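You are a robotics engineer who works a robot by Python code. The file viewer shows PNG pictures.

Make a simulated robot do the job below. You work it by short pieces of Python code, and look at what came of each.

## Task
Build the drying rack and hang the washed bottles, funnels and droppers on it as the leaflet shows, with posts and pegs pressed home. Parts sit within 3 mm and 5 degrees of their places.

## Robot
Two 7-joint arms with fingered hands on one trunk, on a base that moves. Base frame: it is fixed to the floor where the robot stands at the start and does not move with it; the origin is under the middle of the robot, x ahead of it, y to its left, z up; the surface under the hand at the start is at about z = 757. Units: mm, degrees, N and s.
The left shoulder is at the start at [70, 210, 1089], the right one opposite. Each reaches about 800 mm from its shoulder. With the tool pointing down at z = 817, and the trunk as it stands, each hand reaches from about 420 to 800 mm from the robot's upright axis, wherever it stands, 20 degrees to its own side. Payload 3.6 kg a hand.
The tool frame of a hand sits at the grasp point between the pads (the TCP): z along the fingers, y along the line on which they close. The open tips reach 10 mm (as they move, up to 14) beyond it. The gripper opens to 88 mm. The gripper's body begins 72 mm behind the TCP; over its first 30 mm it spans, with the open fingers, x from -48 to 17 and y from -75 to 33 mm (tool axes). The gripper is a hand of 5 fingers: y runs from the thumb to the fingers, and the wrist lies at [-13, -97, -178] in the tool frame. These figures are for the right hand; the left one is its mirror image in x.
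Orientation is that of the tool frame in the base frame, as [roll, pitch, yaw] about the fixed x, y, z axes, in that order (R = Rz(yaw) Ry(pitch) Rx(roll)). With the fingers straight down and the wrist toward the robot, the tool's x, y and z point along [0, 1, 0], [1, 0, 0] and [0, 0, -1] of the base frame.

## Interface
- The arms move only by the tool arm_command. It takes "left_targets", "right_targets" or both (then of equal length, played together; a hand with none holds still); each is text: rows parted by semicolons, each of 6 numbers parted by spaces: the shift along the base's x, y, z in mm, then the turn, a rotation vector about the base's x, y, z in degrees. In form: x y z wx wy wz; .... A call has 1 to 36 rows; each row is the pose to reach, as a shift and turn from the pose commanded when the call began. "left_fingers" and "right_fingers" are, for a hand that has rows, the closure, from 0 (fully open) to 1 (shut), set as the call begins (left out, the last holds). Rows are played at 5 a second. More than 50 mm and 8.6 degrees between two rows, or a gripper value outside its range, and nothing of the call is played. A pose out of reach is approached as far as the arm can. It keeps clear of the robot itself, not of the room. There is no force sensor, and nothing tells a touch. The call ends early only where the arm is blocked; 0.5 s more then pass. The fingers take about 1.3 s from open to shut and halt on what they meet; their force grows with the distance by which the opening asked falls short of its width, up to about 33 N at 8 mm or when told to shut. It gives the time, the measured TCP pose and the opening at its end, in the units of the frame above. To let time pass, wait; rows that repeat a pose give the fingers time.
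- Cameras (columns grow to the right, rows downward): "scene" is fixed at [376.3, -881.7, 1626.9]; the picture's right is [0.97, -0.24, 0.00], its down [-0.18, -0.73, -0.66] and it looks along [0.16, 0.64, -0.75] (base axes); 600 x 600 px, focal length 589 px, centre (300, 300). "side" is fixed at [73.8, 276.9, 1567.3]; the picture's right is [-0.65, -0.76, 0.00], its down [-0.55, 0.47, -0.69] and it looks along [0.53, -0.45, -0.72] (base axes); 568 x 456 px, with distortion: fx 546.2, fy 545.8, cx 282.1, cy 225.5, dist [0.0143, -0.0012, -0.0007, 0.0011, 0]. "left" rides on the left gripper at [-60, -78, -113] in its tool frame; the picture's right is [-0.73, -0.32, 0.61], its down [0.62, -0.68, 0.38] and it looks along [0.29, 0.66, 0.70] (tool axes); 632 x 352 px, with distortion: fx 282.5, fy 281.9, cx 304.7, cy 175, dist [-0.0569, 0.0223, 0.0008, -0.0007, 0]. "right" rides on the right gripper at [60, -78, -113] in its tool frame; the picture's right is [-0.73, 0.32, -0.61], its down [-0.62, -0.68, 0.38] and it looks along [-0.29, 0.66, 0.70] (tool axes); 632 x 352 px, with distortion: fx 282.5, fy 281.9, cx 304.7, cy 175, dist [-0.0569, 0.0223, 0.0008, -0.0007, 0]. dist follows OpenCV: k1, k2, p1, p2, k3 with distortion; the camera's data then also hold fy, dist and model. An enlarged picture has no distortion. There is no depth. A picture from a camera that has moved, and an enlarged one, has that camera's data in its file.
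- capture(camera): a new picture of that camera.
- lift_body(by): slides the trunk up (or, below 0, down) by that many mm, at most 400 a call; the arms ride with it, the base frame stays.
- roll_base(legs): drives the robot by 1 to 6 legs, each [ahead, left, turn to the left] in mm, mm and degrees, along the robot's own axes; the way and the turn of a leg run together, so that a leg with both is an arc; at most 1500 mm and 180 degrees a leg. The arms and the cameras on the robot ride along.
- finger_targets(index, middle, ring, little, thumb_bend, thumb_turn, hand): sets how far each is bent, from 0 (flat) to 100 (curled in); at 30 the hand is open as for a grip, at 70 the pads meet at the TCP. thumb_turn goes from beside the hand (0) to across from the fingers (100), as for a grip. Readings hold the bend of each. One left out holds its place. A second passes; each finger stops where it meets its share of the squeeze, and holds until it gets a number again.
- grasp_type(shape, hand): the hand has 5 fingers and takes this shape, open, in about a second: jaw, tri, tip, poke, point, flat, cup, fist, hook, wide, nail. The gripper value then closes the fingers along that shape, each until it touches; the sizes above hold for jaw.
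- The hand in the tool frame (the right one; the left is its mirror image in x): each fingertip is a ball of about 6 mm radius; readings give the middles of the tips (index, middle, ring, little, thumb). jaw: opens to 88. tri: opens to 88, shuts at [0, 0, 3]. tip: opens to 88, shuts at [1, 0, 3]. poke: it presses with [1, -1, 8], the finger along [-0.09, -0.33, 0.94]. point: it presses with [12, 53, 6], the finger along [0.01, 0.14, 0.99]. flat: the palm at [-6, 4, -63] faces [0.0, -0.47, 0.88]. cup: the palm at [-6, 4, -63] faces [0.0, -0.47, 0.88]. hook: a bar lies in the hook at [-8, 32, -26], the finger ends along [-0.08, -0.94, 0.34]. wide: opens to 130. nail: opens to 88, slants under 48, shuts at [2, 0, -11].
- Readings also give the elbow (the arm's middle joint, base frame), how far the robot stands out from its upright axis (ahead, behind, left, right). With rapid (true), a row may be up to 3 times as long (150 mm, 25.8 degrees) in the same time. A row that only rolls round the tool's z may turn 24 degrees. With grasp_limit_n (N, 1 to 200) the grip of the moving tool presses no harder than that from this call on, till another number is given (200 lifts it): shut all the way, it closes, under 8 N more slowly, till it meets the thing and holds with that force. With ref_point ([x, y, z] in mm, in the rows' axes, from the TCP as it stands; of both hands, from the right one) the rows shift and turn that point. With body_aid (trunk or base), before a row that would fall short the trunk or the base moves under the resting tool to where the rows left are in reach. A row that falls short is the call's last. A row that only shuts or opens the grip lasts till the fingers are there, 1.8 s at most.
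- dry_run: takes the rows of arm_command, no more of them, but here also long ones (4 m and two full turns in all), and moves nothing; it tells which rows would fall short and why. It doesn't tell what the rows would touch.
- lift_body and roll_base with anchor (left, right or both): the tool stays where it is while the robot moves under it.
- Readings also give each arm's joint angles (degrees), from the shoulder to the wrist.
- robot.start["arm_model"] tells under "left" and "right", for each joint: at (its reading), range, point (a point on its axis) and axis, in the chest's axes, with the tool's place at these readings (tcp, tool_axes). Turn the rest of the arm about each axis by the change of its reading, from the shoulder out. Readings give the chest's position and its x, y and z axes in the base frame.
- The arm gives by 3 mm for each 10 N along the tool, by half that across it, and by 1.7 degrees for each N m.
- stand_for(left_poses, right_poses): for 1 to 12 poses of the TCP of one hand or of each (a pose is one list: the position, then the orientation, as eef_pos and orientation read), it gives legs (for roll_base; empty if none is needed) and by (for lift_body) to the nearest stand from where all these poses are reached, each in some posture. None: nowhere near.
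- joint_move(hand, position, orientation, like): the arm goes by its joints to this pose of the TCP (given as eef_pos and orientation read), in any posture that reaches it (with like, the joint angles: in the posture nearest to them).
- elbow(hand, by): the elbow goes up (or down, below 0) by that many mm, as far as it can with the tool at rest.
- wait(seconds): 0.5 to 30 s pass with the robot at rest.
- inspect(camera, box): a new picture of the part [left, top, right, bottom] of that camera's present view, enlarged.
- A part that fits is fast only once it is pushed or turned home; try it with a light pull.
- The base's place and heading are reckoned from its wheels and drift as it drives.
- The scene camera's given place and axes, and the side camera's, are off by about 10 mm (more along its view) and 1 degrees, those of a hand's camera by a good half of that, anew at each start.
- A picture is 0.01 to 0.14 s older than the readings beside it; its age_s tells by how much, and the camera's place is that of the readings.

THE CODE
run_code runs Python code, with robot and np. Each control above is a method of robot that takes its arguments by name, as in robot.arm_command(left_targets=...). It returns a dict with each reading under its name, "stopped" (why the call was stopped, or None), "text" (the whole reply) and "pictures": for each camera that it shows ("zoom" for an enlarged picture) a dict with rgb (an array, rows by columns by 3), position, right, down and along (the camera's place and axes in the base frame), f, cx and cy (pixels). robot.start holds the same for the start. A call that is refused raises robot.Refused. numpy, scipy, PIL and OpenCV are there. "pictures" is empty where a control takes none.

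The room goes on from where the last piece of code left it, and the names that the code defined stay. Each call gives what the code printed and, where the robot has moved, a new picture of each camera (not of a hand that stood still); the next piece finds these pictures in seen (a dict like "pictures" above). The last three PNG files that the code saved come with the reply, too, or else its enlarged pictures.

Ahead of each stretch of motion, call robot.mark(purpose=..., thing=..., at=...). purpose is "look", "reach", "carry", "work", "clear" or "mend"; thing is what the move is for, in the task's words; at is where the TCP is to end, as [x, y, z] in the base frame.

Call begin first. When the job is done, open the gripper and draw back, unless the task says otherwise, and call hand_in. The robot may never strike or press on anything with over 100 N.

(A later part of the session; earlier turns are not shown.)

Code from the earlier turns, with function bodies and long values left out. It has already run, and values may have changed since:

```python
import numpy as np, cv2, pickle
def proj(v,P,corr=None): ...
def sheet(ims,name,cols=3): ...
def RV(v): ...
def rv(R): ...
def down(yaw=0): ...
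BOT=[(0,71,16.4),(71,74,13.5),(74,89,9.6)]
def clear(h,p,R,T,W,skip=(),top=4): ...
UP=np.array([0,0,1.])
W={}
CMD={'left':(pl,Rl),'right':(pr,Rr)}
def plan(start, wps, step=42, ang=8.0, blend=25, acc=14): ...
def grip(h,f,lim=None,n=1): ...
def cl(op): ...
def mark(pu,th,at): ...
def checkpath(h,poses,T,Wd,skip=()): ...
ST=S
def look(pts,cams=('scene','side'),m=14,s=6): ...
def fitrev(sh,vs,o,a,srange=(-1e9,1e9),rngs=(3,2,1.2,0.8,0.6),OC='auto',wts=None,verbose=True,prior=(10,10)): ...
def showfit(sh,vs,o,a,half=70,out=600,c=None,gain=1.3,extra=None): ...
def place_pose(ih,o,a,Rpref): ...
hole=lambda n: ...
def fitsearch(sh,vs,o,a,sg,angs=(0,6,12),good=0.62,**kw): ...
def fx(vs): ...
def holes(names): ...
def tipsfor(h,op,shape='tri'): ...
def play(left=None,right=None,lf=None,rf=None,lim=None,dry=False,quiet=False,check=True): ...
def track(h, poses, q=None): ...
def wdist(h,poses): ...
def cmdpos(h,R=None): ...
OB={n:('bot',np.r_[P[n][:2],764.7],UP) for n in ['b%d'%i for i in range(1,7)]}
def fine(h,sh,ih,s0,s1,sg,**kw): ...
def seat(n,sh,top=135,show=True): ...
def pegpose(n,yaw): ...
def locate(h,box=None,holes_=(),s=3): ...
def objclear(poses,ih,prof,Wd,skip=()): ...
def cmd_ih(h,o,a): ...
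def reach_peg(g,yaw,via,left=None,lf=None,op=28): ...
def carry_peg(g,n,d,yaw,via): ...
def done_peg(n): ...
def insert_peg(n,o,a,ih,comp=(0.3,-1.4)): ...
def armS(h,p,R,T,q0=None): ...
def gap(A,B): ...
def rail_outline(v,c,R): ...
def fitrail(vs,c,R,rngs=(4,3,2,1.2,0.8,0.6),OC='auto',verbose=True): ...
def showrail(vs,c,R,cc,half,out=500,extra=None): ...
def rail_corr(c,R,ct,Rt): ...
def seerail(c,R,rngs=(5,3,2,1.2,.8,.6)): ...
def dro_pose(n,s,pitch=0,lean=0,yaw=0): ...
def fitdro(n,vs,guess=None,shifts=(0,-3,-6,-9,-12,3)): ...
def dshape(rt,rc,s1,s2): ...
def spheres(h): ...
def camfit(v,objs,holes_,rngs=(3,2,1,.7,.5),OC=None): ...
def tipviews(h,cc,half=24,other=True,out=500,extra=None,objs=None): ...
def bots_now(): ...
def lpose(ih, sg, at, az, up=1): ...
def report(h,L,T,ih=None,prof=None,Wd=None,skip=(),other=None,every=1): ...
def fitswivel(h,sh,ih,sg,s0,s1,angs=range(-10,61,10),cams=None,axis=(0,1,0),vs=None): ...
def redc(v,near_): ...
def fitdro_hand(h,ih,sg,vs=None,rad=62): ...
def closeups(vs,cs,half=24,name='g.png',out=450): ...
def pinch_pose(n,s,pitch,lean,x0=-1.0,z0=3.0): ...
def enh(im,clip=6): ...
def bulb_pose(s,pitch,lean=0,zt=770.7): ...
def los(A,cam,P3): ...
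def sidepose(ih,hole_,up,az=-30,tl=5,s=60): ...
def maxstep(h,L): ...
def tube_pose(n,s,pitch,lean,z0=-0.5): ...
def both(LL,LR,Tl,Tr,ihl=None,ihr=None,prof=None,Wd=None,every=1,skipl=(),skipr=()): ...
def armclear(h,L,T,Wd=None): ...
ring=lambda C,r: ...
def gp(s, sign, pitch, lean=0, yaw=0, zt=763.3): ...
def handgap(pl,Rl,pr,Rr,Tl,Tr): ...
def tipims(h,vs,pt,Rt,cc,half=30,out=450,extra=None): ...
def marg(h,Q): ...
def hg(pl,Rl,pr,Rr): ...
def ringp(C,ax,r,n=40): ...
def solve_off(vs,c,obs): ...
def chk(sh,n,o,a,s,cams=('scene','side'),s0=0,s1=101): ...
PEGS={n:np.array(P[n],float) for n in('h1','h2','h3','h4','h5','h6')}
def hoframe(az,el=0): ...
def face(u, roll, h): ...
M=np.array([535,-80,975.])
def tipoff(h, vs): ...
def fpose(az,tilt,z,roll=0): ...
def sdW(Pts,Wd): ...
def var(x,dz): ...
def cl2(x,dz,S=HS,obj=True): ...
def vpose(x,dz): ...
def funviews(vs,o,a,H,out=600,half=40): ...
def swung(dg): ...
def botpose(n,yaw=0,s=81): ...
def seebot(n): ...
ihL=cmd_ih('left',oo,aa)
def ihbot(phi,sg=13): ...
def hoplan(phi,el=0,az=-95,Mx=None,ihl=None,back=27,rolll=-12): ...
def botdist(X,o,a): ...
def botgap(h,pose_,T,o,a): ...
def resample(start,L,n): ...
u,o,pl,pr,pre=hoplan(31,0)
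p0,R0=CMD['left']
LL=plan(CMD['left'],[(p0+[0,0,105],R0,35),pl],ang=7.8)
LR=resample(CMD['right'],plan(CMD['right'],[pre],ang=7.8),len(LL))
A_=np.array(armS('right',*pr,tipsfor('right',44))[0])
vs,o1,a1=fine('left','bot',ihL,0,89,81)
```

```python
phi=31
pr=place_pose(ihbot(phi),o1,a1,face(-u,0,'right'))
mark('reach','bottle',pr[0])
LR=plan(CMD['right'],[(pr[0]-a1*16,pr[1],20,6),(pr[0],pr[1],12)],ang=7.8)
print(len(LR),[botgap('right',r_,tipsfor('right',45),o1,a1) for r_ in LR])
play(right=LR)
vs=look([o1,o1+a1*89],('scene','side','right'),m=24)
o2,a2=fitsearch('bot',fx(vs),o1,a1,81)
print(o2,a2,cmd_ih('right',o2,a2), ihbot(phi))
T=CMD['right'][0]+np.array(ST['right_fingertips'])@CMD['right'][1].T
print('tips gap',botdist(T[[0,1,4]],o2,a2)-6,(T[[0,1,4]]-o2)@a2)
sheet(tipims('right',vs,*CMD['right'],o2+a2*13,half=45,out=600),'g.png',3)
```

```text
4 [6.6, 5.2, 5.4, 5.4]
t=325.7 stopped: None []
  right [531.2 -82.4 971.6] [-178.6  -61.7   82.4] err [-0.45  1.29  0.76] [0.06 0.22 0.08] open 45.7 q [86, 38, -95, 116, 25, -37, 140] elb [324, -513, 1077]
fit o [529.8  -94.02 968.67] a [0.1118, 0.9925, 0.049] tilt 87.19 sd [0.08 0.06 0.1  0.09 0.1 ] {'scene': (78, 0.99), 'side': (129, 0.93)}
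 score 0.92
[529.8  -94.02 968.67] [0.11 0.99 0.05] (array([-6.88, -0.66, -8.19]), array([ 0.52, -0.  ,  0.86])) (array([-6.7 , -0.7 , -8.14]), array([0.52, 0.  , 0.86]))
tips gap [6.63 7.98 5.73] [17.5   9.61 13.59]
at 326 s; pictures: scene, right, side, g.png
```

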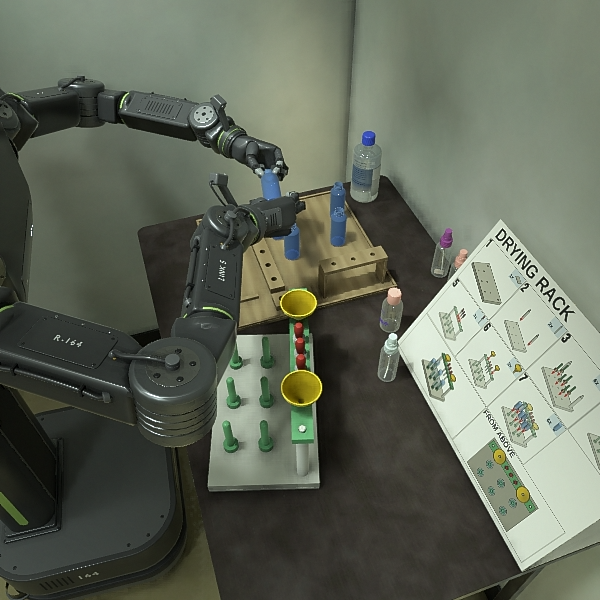

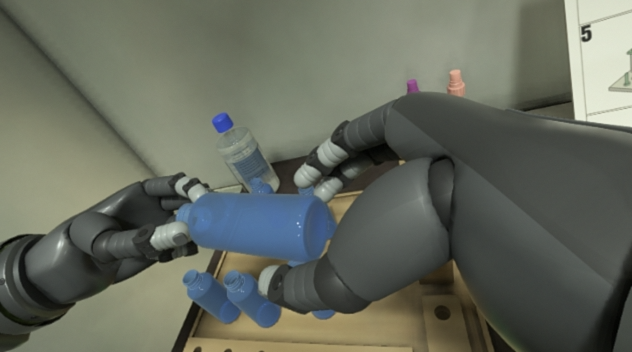

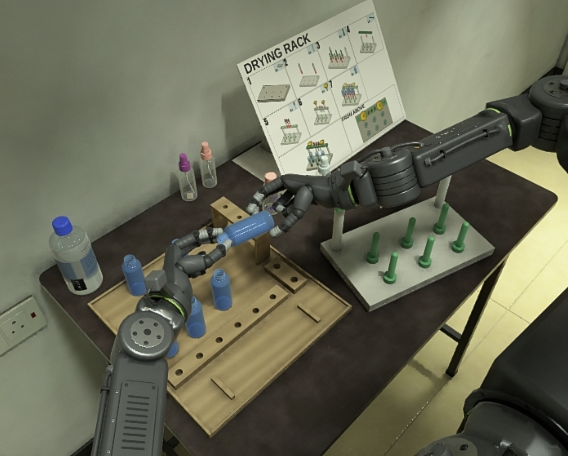

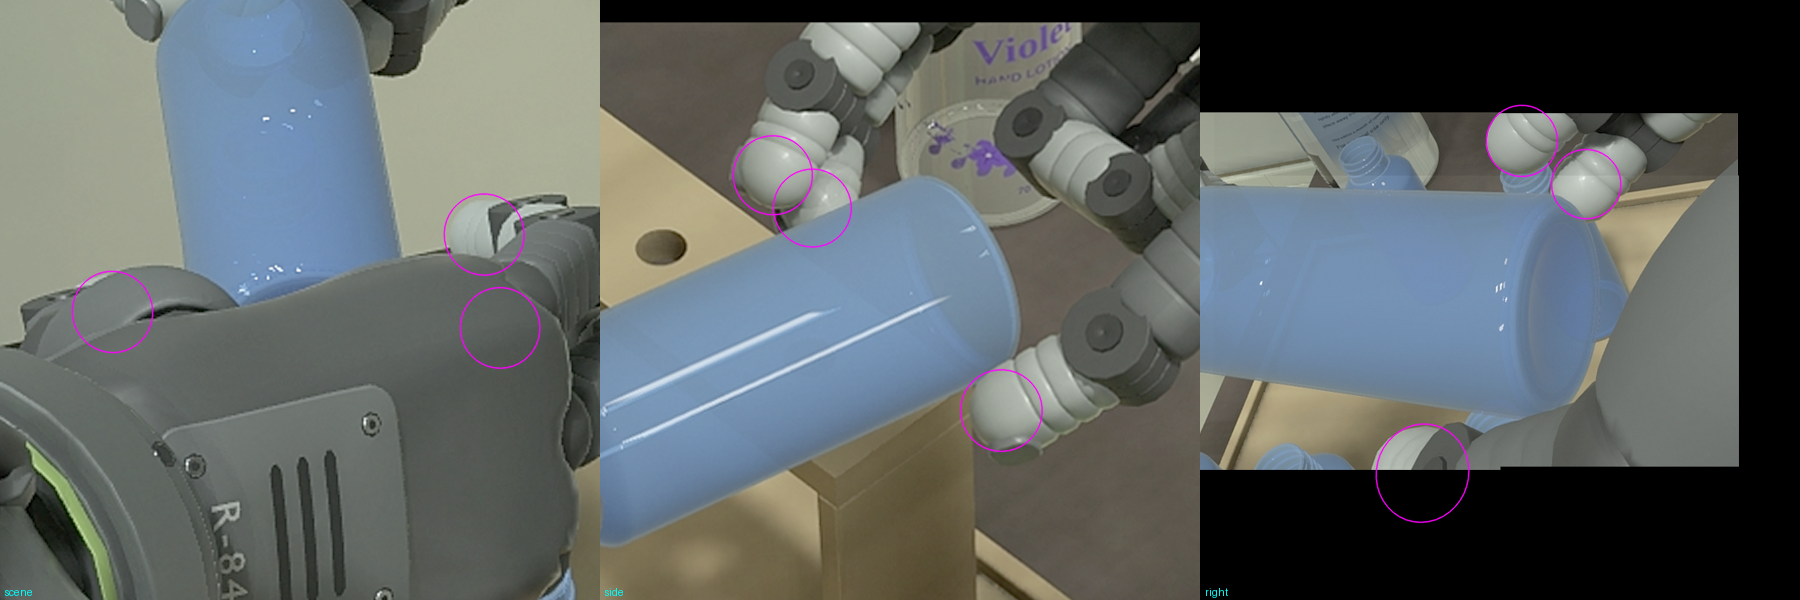

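```python
def pegxy(n): return np.array(PEGS[n])[:2] if not isinstance(PEGS[n],tuple) else np.array(PEGS[n][0])[:2]
print(PEGS['h5'], OB['h5'], OB['b3'])
def rpref(phi,yaw=77): return down(yaw)@RV([0,-phi,0])
def onpeg(n,ih,zm,phi=None,yaw=77,d=(0,0)):
    phi=np.degrees(np.arctan2(ih[1][0],ih[1][2])) if phi is None else phi
    return place_pose(ih,np.r_[pegxy(n)+d,zm+89],[0,0,-1.],rpref(phi,yaw))
ihR=cmd_ih('right',o2,a2)
hov=onpeg('h5',ihR,862); print(hov[0])
pR,RR=CMD['right']; pL,RL=CMD['left']
def carryR(n,ih,a_,yaw=77,zm=862,via=None):
    hov=onpeg(n,ih,zm,yaw=yaw); pR,RR=CMD['right']
    top=(hov[0]+[0,0,22],hov[1],30,15)
    return plan(CMD['right'],[(pR-a_*14,RR,20,8)]+(via or [])+[top,(hov[0],hov[1],14)],ang=7.8)
def nextL(n,a_,yaw=-3,dy=1.5):
    pL,RL=CMD['left']; b=botpose(n,yaw); hv=(b[0]+[0,dy,30],b[1])
    return plan(CMD['left'],[(pL+a_*14,RL,20,8),(hv[0]+[0,0,30],hv[1],42,20),(hv[0],hv[1],20)],ang=7.8)
LR=carryR('h5',ihR,a2); LL=nextL('b3',a2); print(len(LR),len(LL))
both(LL,LR,tipsfor('left',32),tipsfor('right',31),ihr=ihR,prof=BOT)
```

```text
[ 448.09 -367.53  778.92] ('peg', array([ 448.09, -367.53,  779.17]), array([0., 0., 1.])) ('bot', array([577.46, -20.25, 764.7 ]), array([0., 0., 1.]))
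[ 446.63 -366.51  940.43]
25 16
 0 L[542.   1. 974.] (70.5, 'b2', 'palm') R[531. -93. 970.] (78.8, 'Fr2', 'flange') gap 72.3 elbL y331 objR (99, '')
 1 L[544.   4. 971.] (72.4, 'b1', 'palm') R[ 528. -106.  970.] (72.4, 'Fr2', 'flange') gap 87.7 elbL y334 objR (99, '')
 2 L[547.   3. 967.] (75.8, 'b2', 'little') R[ 524. -118.  970.] (67.9, 'Fr2', 'flange') gap 97.8 elbL y336 objR (99, '')
 3 L[550.   1. 961.] (76.5, 'b2', 'little') R[ 520. -131.  969.] (65.0, 'Fr2', 'flange') gap 108.2 elbL y336 objR (99, '')
 4 L[553.  -1. 956.] (77.6, 'b2', 'little') R[ 516. -143.  969.] (62.1, 'Fr2', 'palm') gap 118.6 elbL y334 objR (95.5, 'railR')
 5 L[555.  -4. 950.] (79.0, 'b2', 'little') R[ 512. -156.  968.] (60.8, 'Fr2', 'palm') gap 128.5 elbL y330 objR (84.6, 'railR')
 6 L[558.  -6. 945.] (74.2, 'b3', 'middletip') R[ 508. -169.  968.] (61.1, 'Fr2', 'palm') gap 139.1 elbL y325 objR (74.8, 'railR')
 7 L[561.  -8. 939.] (69.5, 'b3', 'middletip') R[ 504. -181.  968.] (54.6, 'Fr2', 'little') gap 150.2 elbL y317 objR (66.5, 'railR')
 8 L[564. -10. 934.] (64.9, 'b3', 'middletip') R[ 500. -194.  967.] (49.6, 'Fr2', 'little') gap 161.8 elbL y308 objR (60.2, 'railR')
 9 L[567. -12. 928.] (60.5, 'b3', 'middletip') R[ 496. -206.  967.] (46.7, 'Fr2', 'little') gap 173.2 elbL y298 objR (55.7, 'railR')
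10 L[570. -14. 923.] (56.4, 'b3', 'middletip') R[ 492. -219.  967.] (46.0, 'Fr2', 'little') gap 160.8 elbL y285 objR (46.9, 'Fr2')
11 L[573. -16. 917.] (52.5, 'b3', 'middletip') R[ 489. -231.  966.] (47.2, 'Fr2', 'little') gap 148.3 elbL y271 objR (37.7, 'Fr2')
12 L[576. -18. 912.] (49.0, 'b3', 'middletip') R[ 485. -244.  966.] (39.2, 'Fr2', 'thumbtip') gap 138.2 elbL y257 objR (30.5, 'Fr2')
13 L[577. -19. 905.] (42.2, 'b3', 'indextip') R[ 481. -257.  966.] (33.2, 'Fr2', 'thumbtip') gap 135.9 elbL y247 objR (24.7, 'Fr2')
14 L[577. -19. 888.] (26.5, 'b3', 'indextip') R[ 477. -269.  965.] (29.9, 'Fr2', 'thumbtip') gap 144.1 elbL y246 objR (19.2, 'Fr2')
15 L[577. -19. 879.] (18.7, 'b3', 'indextip') R[ 473. -282.  965.] (25.9, 'Fr2', 'middletip') gap 154.2 elbL y246 objR (15.1, 'Fr2')
16 L[577. -19. 879.] (18.7, 'b3', 'indextip') R[ 469. -294.  965.] (23.5, 'Fr2', 'middletip') gap 164.8 elbL y246 objR (13.5, 'Fr2')
17 L[577. -19. 879.] (18.7, 'b3', 'indextip') R[ 465. -307.  964.] (22.8, 'Fr2', 'middletip') gap 175.6 elbL y246 objR (15.8, 'Fr2')
18 L[577. -19. 879.] (18.7, 'b3', 'indextip') R[ 461. -319.  964.] (23.7, 'Fr2', 'middletip') gap 185.3 elbL y246 objR (18.7, 'Fr2')
19 L[577. -19. 879.] (18.7, 'b3', 'indextip') R[ 457. -332.  963.] (26.7, 'Fr2', 'middletip') gap 195.4 elbL y246 objR (25.1, 'Fr2')
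20 L[577. -19. 879.] (18.7, 'b3', 'indextip') R[ 453. -344.  963.] (32.1, 'Fr2', 'middletip') gap 206.1 elbL y246 objR (29.7, 'railR')
21 L[577. -19. 879.] (18.7, 'b3', 'indextip') R[ 450. -357.  963.] (37.8, 'd1R', 'middletip') gap 217.2 elbL y246 objR (27.5, 'railR')
22 L[577. -19. 879.] (18.7, 'b3', 'indextip') R[ 447. -365.  960.] (38.6, 'd1R', 'middletip') gap 224.7 elbL y246 objR (25.7, 'railR')
23 L[577. -19. 879.] (18.7, 'b3', 'indextip') R[ 447. -367.  949.] (37.0, 'd1R', 'middletip') gap 226.7 elbL y246 objR (20.1, 'h5')
24 L[577. -19. 879.] (18.7, 'b3', 'indextip') R[ 447. -367.  940.] (36.9, 'd1R', 'middletip') gap 227.5 elbL y246 objR (11.6, 'h5')
steps (np.float64(16.7), np.float64(7.7)) (np.float64(13.2), np.float64(5.52)) ik 0.1 0.2 wd 412.0 294.0
25 rows; ['every row is in reach']
at 326 s; pictures: scene, side
```

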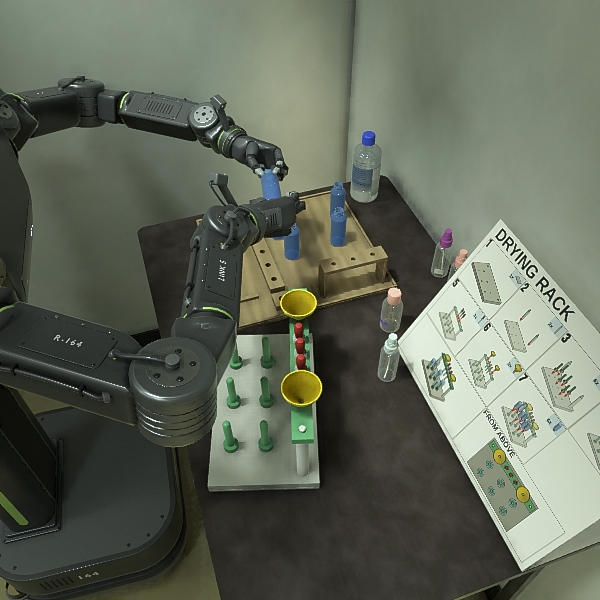

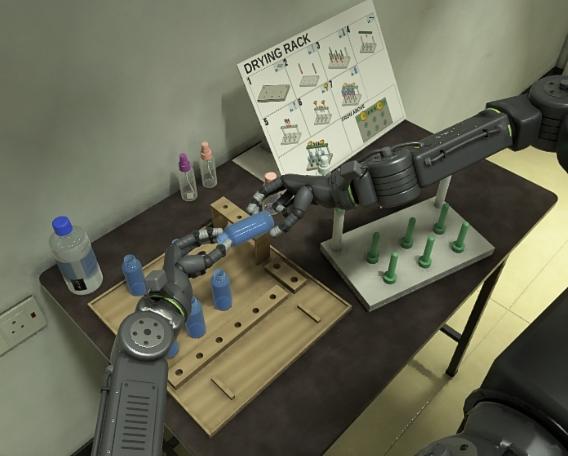

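```python
def carryR(n,ih,a_,yaw=77,zm=862,bow=(-38,0,10)):
    hov=onpeg(n,ih,zm,yaw=yaw); pR,RR=CMD['right']; s=pR-a_*14; t=hov[0]+[0,0,22]
    fr=0.55; mid=(s*(1-fr)+t*fr+np.array(bow),RV(rv(hov[1]@RR.T)*fr)@RR,42,60)
    return plan(CMD['right'],[(s,RR,24,8),mid,(t,hov[1],42,15),(hov[0],hov[1],14)],ang=7.8)
LR=carryR('h5',ihR,a2); print(len(LR),maxstep('right',LR),objclear(LR[:-3],ihR,BOT,W,())[:2],checkpath('right',LR,tipsfor('right',31),W,())[0],wdist('right',LR).min())
mark('reach','bottle',CMD['right'][0])
grip('right',1,4)
print(ST['right_bend'],ST['right_fingertips'],ST['left_bend'])
```

```text
20 (np.float64(19.8), np.float64(7.56)) (30.1, 'railR') (35.9, 'Fr2', 'middletip') 294.0
t=327.4 stopped: None []
  right [531.3 -82.4 972. ] [-178.6  -61.7   82.4] err [-0.35  1.29  1.16] [0.06 0.22 0.08] open 27.1 q [86, 38, -95, 116, 25, -37, 140] elb [326, -513, 1079]
[59.0, 58.0, 98.0, 99.0, 57.0, 100.0] [[7.0, 18.0, 3.0], [-7.3, 19.2, 2.9], [-20.5, -6.5, -49.8], [-30.3, -6.9, -54.4], [0.2, -21.6, 1.7]] [67.0, 66.0, 100.0, 100.0, 64.0, 100.0]
at 327 s; pictures: scene, right, side
```

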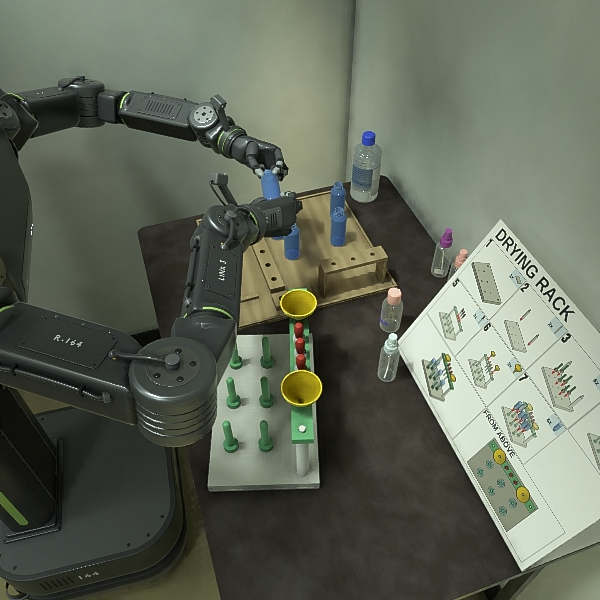

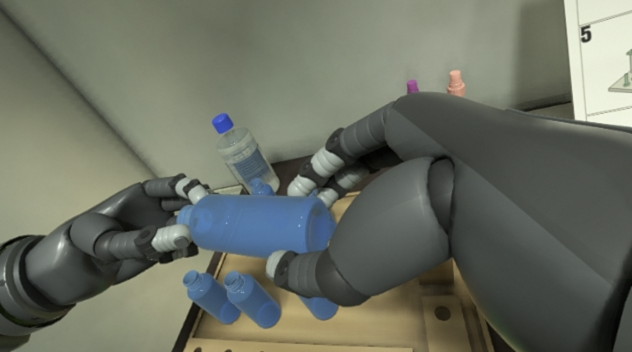

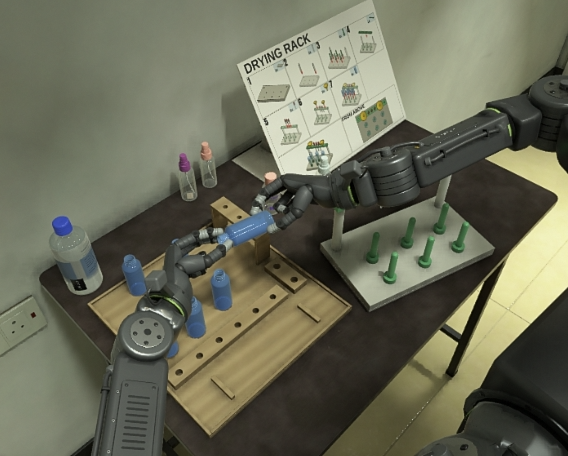

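```python
mark('clear','bottle',CMD['left'][0])
grip('left',cl(32))
vs=look([o1,o1+a1*89],('scene','side'),m=24)
o3,a3=fitrev('bot',fx(vs),o2,a2,rngs=(5,3,2,1.2,0.8))
ihR=cmd_ih('right',o3,a3); print(ihR,'phi',np.degrees(np.arctan2(ihR[1][0],ihR[1][2])), ST['right_bend'])
sheet(showfit('bot',vs,o3,a3,half=70),'g.png',2)
```

```text
t=329.2 stopped: None []
  left [540.5  -8.9 973.3] [-86.5  78.1 179.3] err [-0.67 -0.36  0.09] [-0.08 -0.12  0.08] open 30.1 q [44, 59, -52, 104, 136, -22, 31] elb [208, 330, 982]
fit o [529.42 -94.66 968.95] a [0.1071, 0.9942, 0.0062] tilt 89.65 sd [0.09 0.06 0.11 0.09 0.1 ] {'scene': (70, 0.97), 'side': (127, 0.94)}
(array([-6.96, -0.97, -8.92]), array([ 0.48, -0.01,  0.88])) phi 28.681443059094956 [59.0, 58.0, 100.0, 100.0, 56.0, 100.0]
at 329 s; pictures: scene, left, side, g.png
```

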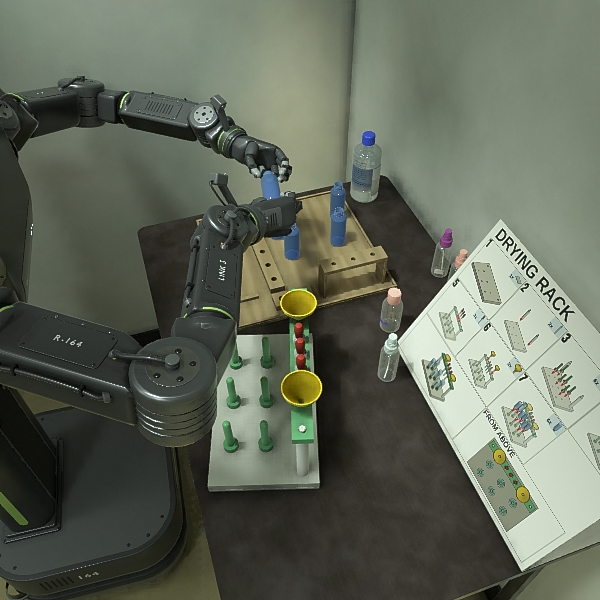

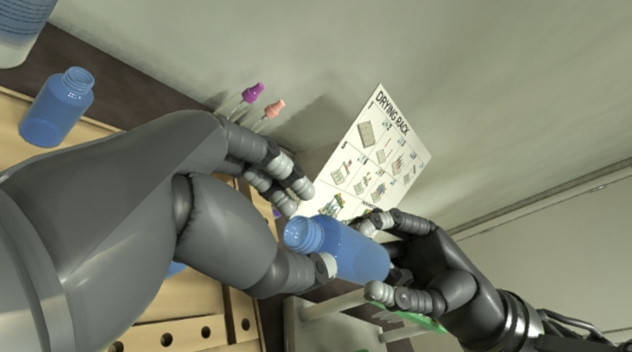

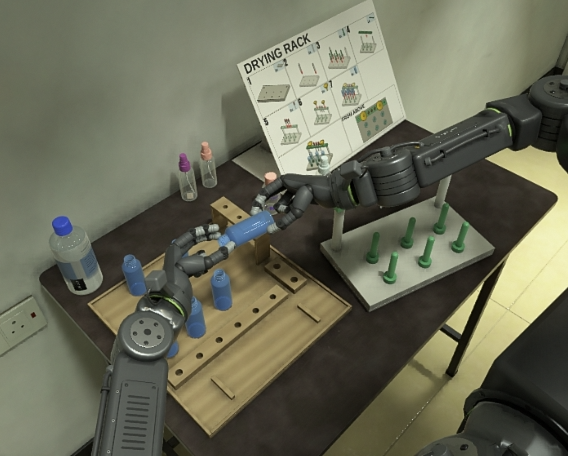

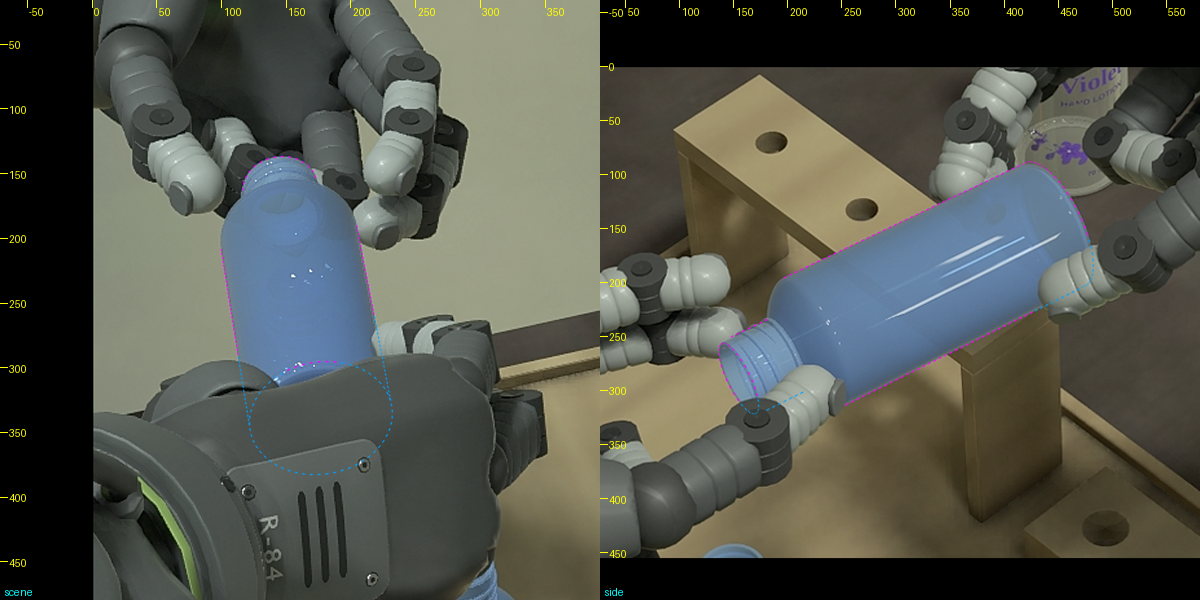

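```python
LR=carryR('h5',ihR,a3); LL=nextL('b3',a3); LL=resample(CMD['left'],LL,len(LR)) if len(LL)<len(LR) else LL
print(len(LR),len(LL),maxstep('left',LL),maxstep('right',LR),objclear(LR[:-3],ihR,BOT,W,())[:2],[botgap('left',l_,tipsfor('left',30),r_[0]+r_[1]@ihR[0],r_[1]@ihR[1]) for l_,r_ in list(zip(LL,LR))[:5]])
mark('carry','bottle',LR[-1][0])
play(left=LL,right=LR)
o_,a_=CMD['right'][0]+CMD['right'][1]@ihR[0],CMD['right'][1]@ihR[1]
vs=look([o_,o_+a_*110],('scene','side','right'),m=22)
o4,a4=fitsearch('bot',fx(vs),o_,a_,13)
ih2=cmd_ih('right',o4,a4); print(ih2,'phi',np.degrees(np.arctan2(ih2[1][0],ih2[1][2])),'mouth',o4+a4*89,'peg',pegxy('h5'), ST['right_bend'])
sheet(showfit('bot',vs,o4,a4,half=70),'g.png',3)
```

```text
20 20 (np.float64(11.8), np.float64(6.16)) (np.float64(19.8), np.float64(7.47)) (29.9, 'railR') [8.6, 21.9, 37.6, 56.0, 77.2]
t=334.5 stopped: None []
  left [578.  -19.4 878.9] [180.    0.   86.9] err [ 0.54 -0.65 -0.2 ] [-0.  -0.  -0.1] open 30.0 q [88, 39, -95, 103, 53, -68, 70] elb [326, 249, 1088]
  right [ 447.9 -365.1  940.4] [179.7  28.4 166.6] err [1.36 1.02 0.56] [ 0.03  0.28 -0.26] open 25.9 q [123, 81, -124, 132, 88, -40, -35] elb [135, -643, 1123]
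fit o [ 448.56 -369.17  950.26] a [0.0518, -0.0037, -0.9986] tilt 2.98 sd [0.05 0.13 0.09 0.06 0.11] {'scene': (116, 0.83), 'side': (91, 0.99)}
 score 0.89
(array([-7.34, -2.46, -7.88]), array([0.43, 0.  , 0.9 ])) phi 25.73721553190387 mouth [ 453.18 -369.5   861.38] peg [ 448.09 -367.53] [59.0, 58.0, 100.0, 100.0, 57.0, 100.0]
at 335 s; pictures: scene, right, left, side, g.png
```

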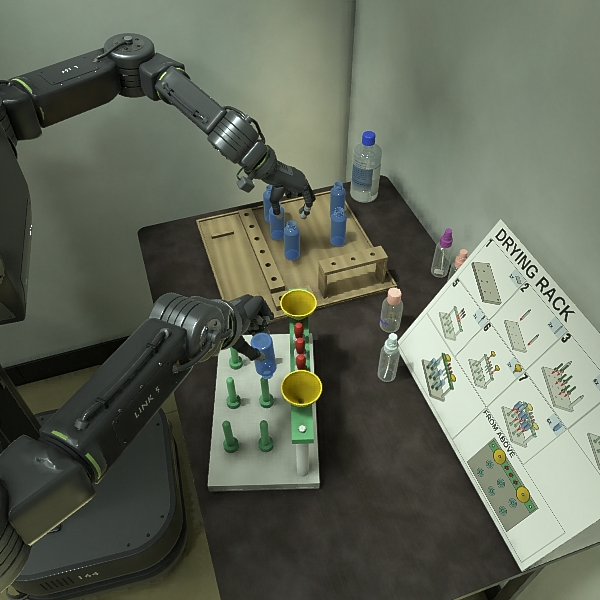

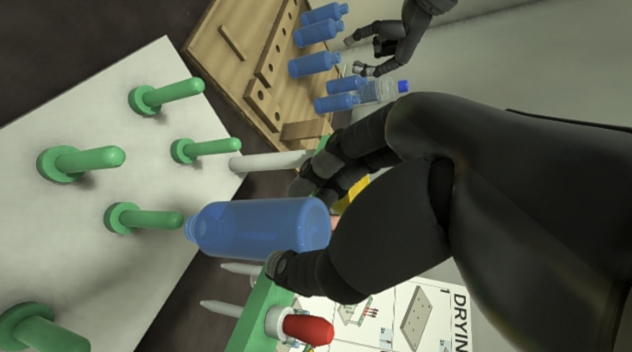

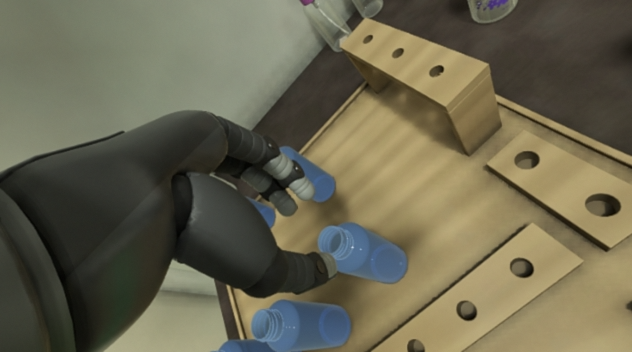

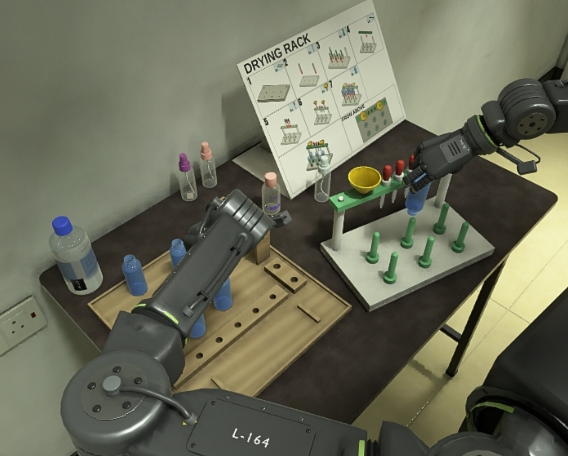

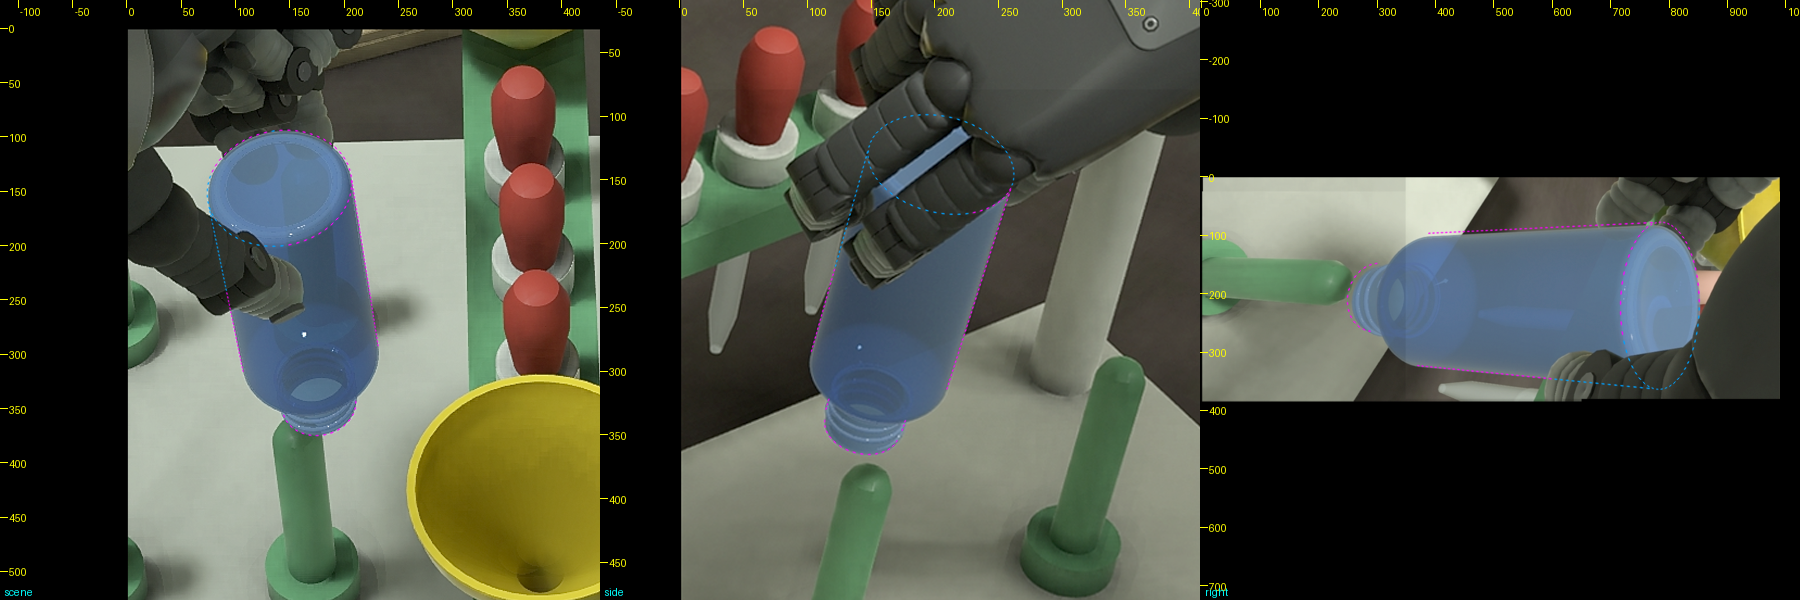

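```python
def creep(ih,dphi):
    c=np.array([0,0,3.]); Rr=RV([0,-dphi,0]); return c+Rr@(ih[0]-c),Rr@ih[1]
ih3=creep(ih2,0.7); print(np.degrees(np.arctan2(ih3[1][0],ih3[1][2])))
A1=onpeg('h5',ih3,857); A2=onpeg('h5',ih3,838)
LR=plan(CMD['right'],[(A1[0],A1[1],8,2),(A2[0],A2[1],9)],ang=7.8); print(len(LR),[ (p+R@ih3[0]+R@ih3[1]*89).round(1) for p,R in LR])
mark('carry','bottle',onpeg('h5',ih3,789)[0])
play(right=LR)
def seeR(ih,n=None,show=True,cams=('scene','side','right')):
    o_,a_=CMD['right'][0]+CMD['right'][1]@ih[0],CMD['right'][1]@ih[1]
    vs=look([o_,o_+a_*110],cams,m=22)
    o4,a4=fitsearch('bot',fx(vs),o_,a_,13)
    ih2=cmd_ih('right',o4,a4); print(ih2,'phi %.1f'%np.degrees(np.arctan2(ih2[1][0],ih2[1][2])),'mouth',o4+a4*89,'off',(o4+a4*89)[:2]-pegxy(n) if n else '', ST['right_bend'])
    if show: sheet(showfit('bot',vs,o4,a4,half=70),'g.png',3)
    return ih2,o4,a4,vs
ih4,o4,a4,vs=seeR(ih3,'h5')
```

```text
25.037215531903865
5 [array([ 452. , -368.9,  859.9]), array([ 449.6, -368.1,  858.1]), array([ 448.1, -367.5,  853.8]), array([ 448.1, -367.5,  845. ]), array([ 448.1, -367.5,  838. ])]
t=336.0 stopped: None []
  right [ 446.5 -365.7  916.3] [-179.9   24.8  166.9] err [ 0.94 -1.24 -0.43] [ 0.12  0.22 -0.14] open 25.9 q [114, 80, -119, 130, 89, -40, -36] elb [144, -639, 1119]
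fit o [ 448.14 -367.89  926.89] a [-0.0083, -0.0027, -1.0] tilt 0.50 sd [0.05 0.08 0.09 0.05 0.08] {'scene': (102, 0.87), 'side': (96, 0.98)}
 score 0.89
(array([-7.27, -2.8 , -7.81]), array([ 0.43, -0.  ,  0.9 ])) phi 25.5 mouth [ 447.4  -368.13  837.89] off [-0.69 -0.6 ] [59.0, 58.0, 100.0, 100.0, 57.0, 100.0]
at 336 s; pictures: scene, right, side, g.png
```

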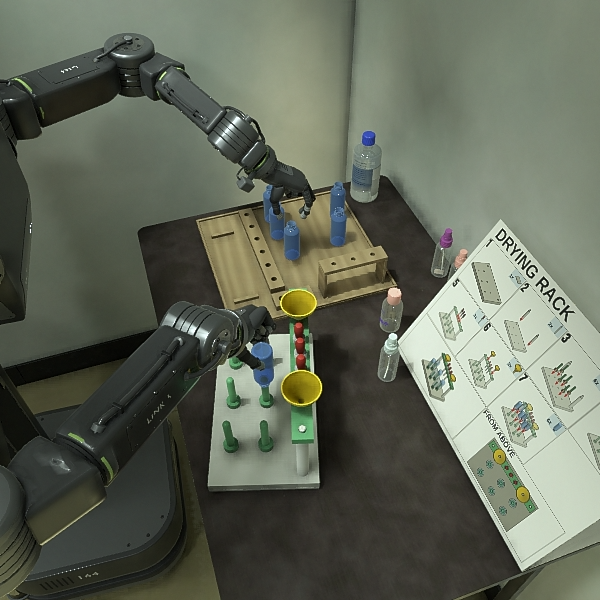

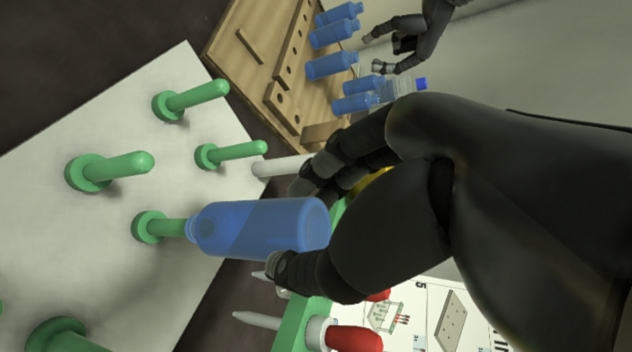

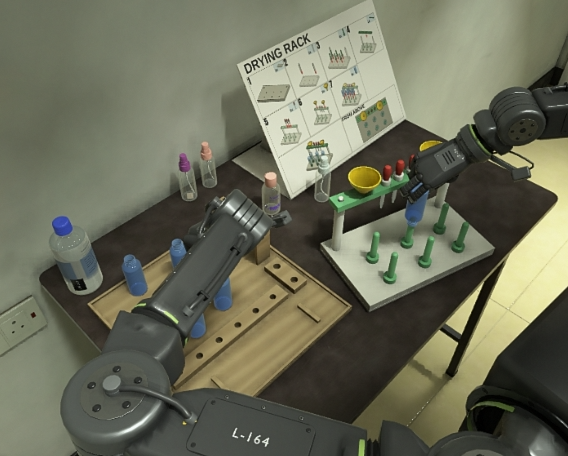

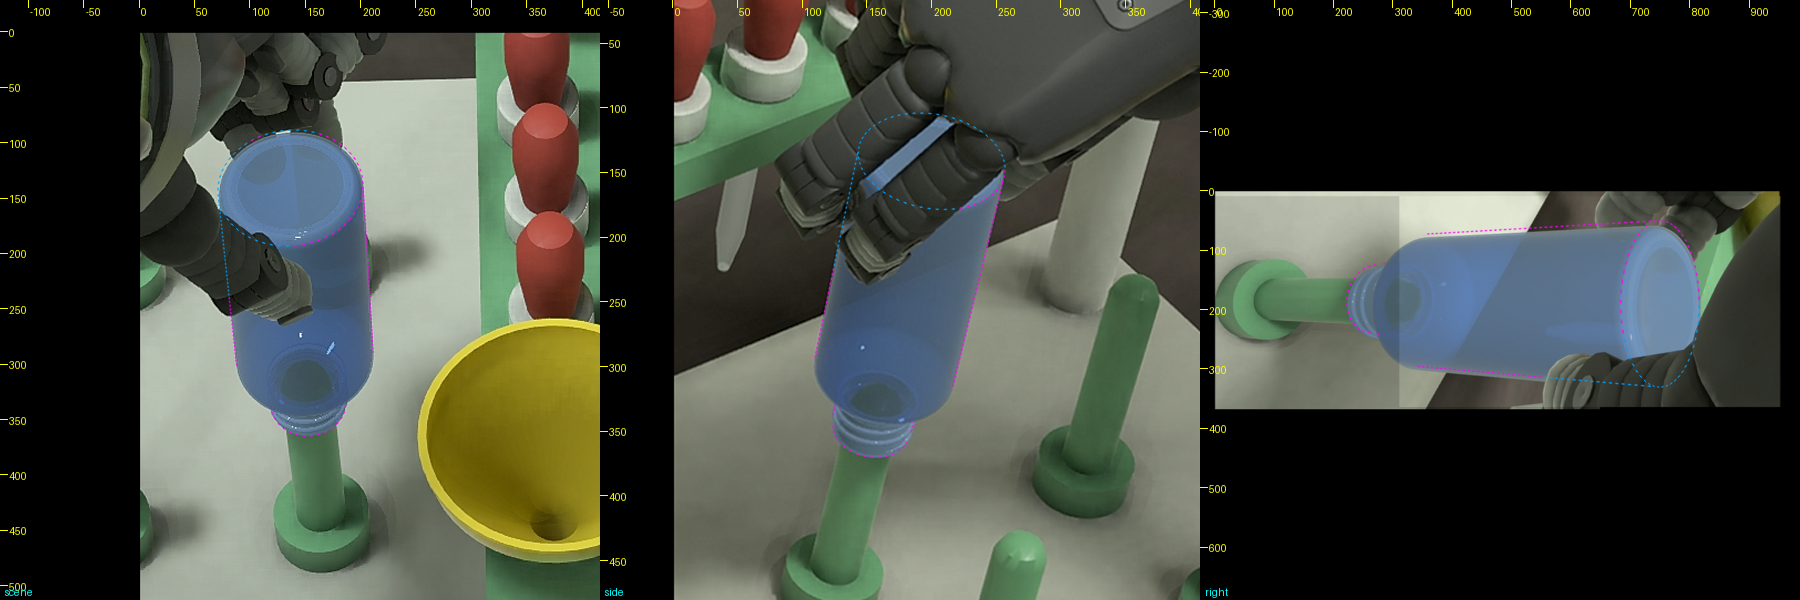

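```python
v2,pt,Rt=seebot('b3'); print('true-cmd',pt-CMD['left'][0],rv(Rt@CMD['left'][1].T))
ob=OB['b3'][1]; ob2,ab2=fitrev('bot',fx(v2),ob,np.array([0,0,1.])); print(ob2-ob)
sheet(tipims('left',v2,CMD['left'][0],CMD['left'][1],ob+[0,0,100],half=45,out=500,extra=lambda v:[proj(v,ringp(ob+[0,0,89],UP,9.5))]),'g.png',3)
seat=onpeg('h5',creep(ih4,0.2),788.5)
for op in (27,44): print(clear('right',*seat,tipsfor('right',op),W))
```

```text
loc [ 0.5  -2.6  -0.15 -0.15 -0.08  0.12] n 579 inl 0.86 true-cmd [ 1.05 -3.24 -0.35]
true-cmd [ 1.05 -3.24 -0.35] [-0.15 -0.08  0.02]
fit o [577.76 -18.47 764.12] a [-0.0044, -0.0132, 0.9999] tilt 0.80 sd [0.27 1.2  1.24 0.07 0.16] {'scene': (164, 0.98)}
[ 0.31  1.78 -0.58]
[(10.9, 'h5', 'thumbtip'), (25.0, 'railR', 'little'), (30.1, 'd1R', 'little'), (30.4, 'd3R', 'little')]
[(17.2, 'h5', 'thumbtip'), (25.0, 'railR', 'little'), (30.1, 'd1R', 'little'), (30.4, 'd3R', 'little')]
at 336 s; pictures: g.png
```

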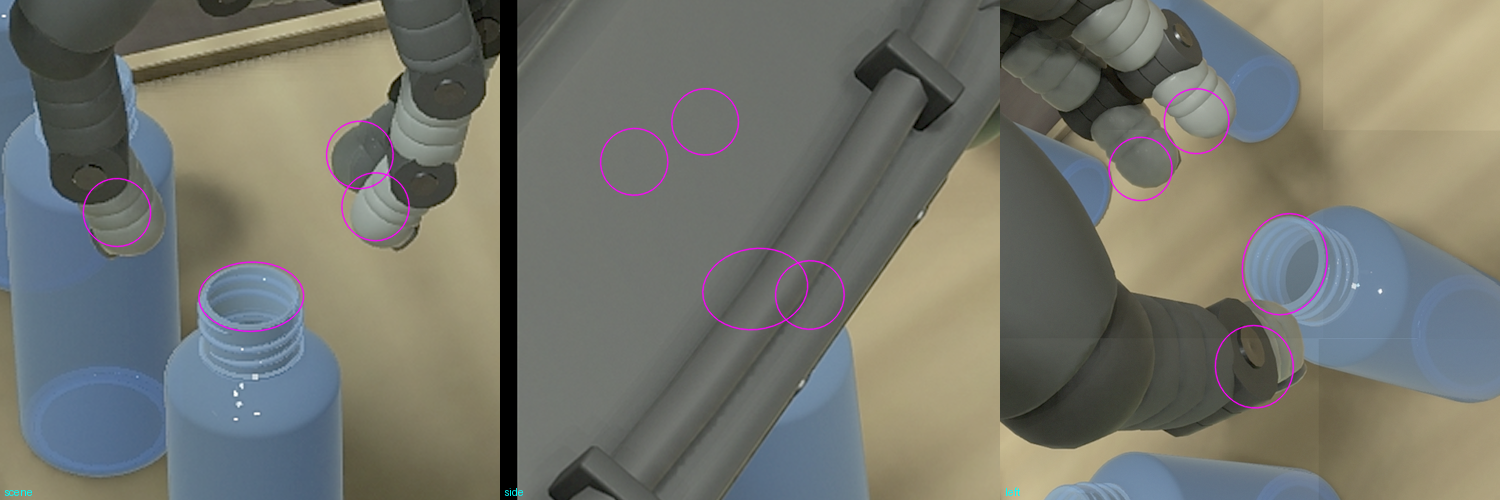

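```python
def pickL(n,err,yaw=-3):
    b=botpose(n,yaw); p=b[0]-np.array(err)+[1.0,0,0]
    return plan(CMD['left'],[(p+[0,0,18],b[1],12,4),(p,b[1],10)],ang=7.8)
LL=pickL('b3',[1.05,-3.1,-0.35])
LR=plan(CMD['right'],[(seat[0]+[0,0,7],seat[1],16,2),(seat[0],seat[1],5)],ang=7.8); print(len(LL),len(LR))
mark('carry','bottle',seat[0])
play(left=LL,right=LR)
ih5,o5,a5,vs=seeR(ih4,'h5')
```

```text
4 5
t=337.3 stopped: None []
  left [577.9 -17.3 849.5] [180.    0.   86.9] err [ 0.49 -0.15  0.05] [-0.  -0.  -0.1] open 30.0 q [84, 39, -96, 102, 49, -66, 71] elb [325, 245, 1070]
  right [ 445.5 -363.5  868.9] [-179.9   25.2  166.7] err [-0.11  0.57  1.57] [-0.17  0.11 -0.34] open 25.9 q [107, 79, -122, 128, 80, -32, -34] elb [155, -639, 1112]
fit o [ 447.62 -367.24  882.44] a [-0.0028, -0.0034, -1.0] tilt 0.25 sd [0.05 0.1  0.16 0.07 0.1 ] {'scene': (88, 0.95), 'side': (76, 0.89)}
 score 0.88
(array([ -8.87,  -2.61, -12.53]), array([ 0.43, -0.01,  0.9 ])) phi 25.4 mouth [ 447.37 -367.55  793.44] off [-0.72 -0.01] [59.0, 58.0, 100.0, 100.0, 57.0, 100.0]
at 337 s; pictures: scene, right, left, side, g.png
```

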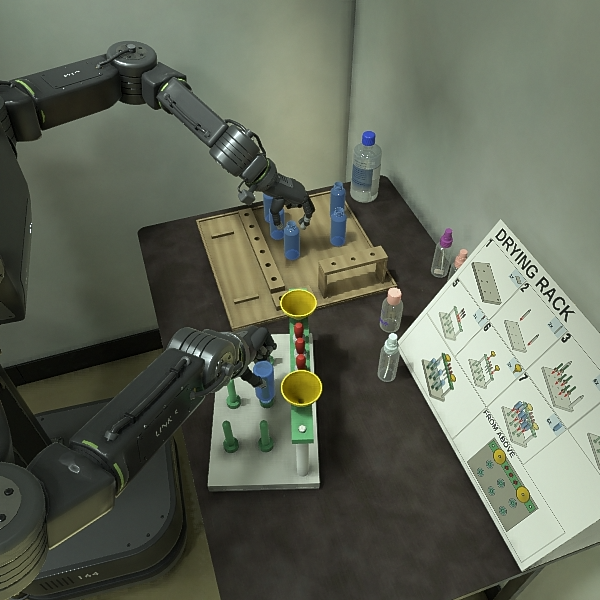

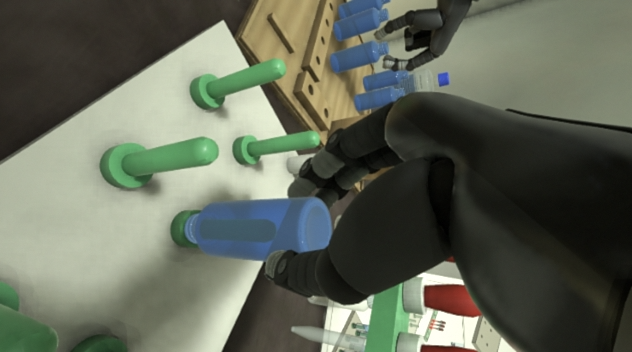

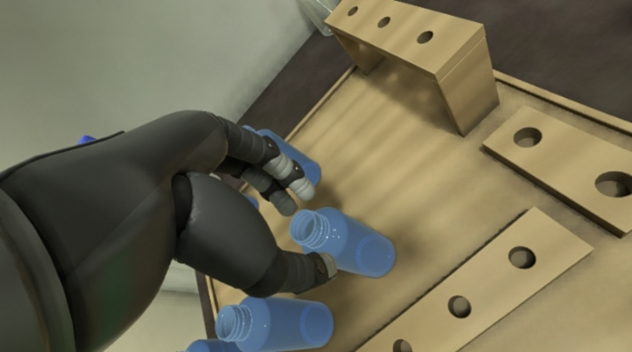

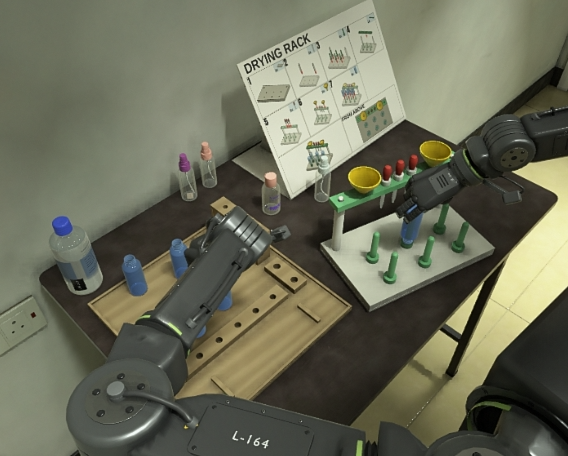

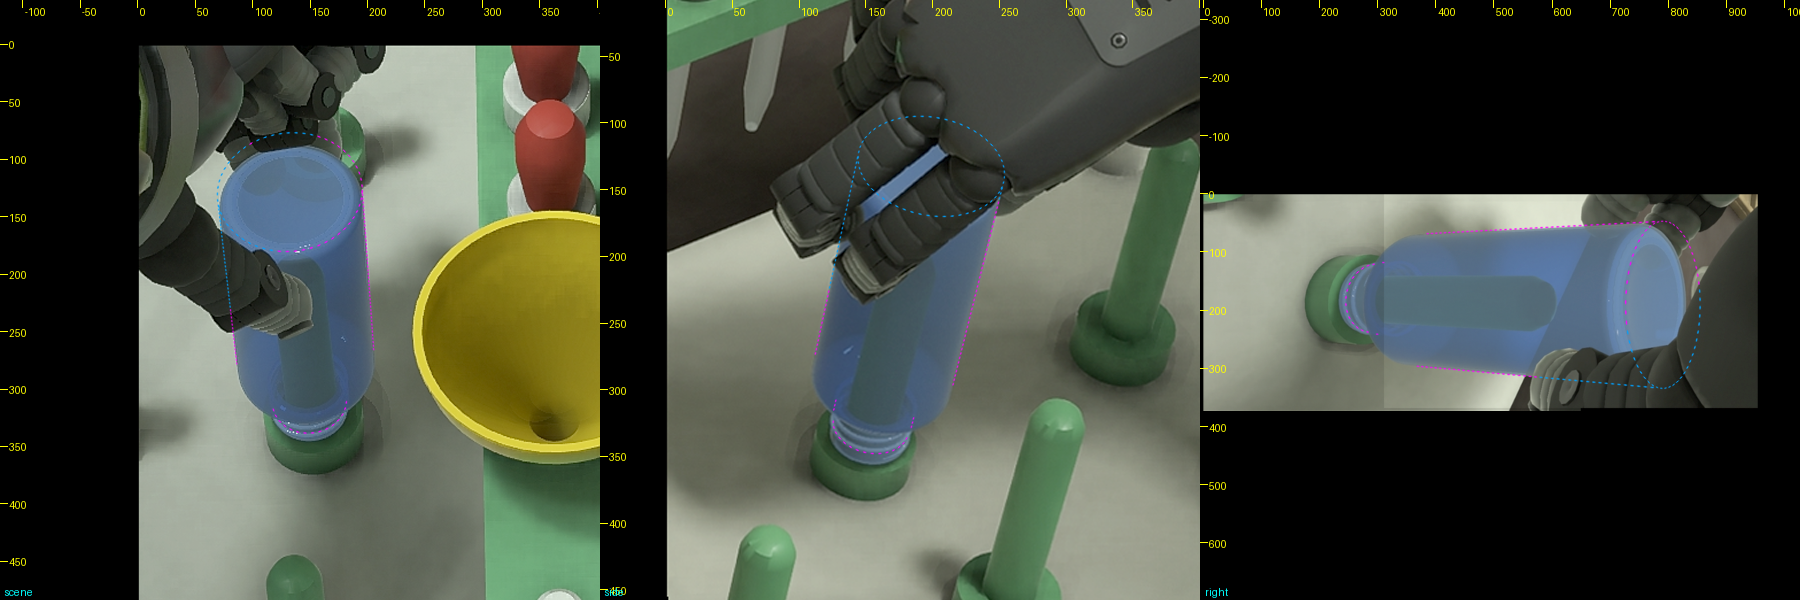

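```python
v2,pt,Rt=seebot('b3'); ob=OB['b3'][1]
print('neck in true tool',Rt.T@(ob+[0,0,81]-pt))
sheet(tipims('left',v2,pt,Rt,ob+[0,0,85],half=35,out=500,extra=lambda v:[proj(v,ringp(ob+[0,0,89],UP,9.5))]),'g.png',3)
```

```text
loc [-0.25 -0.25  0.76 -0.17 -0.19  0.01] n 517 inl 0.85 true-cmd [ 0.24 -0.39  0.81]
neck in true tool [-2.7  -0.06  4.57]
at 337 s; pictures: g.png
```

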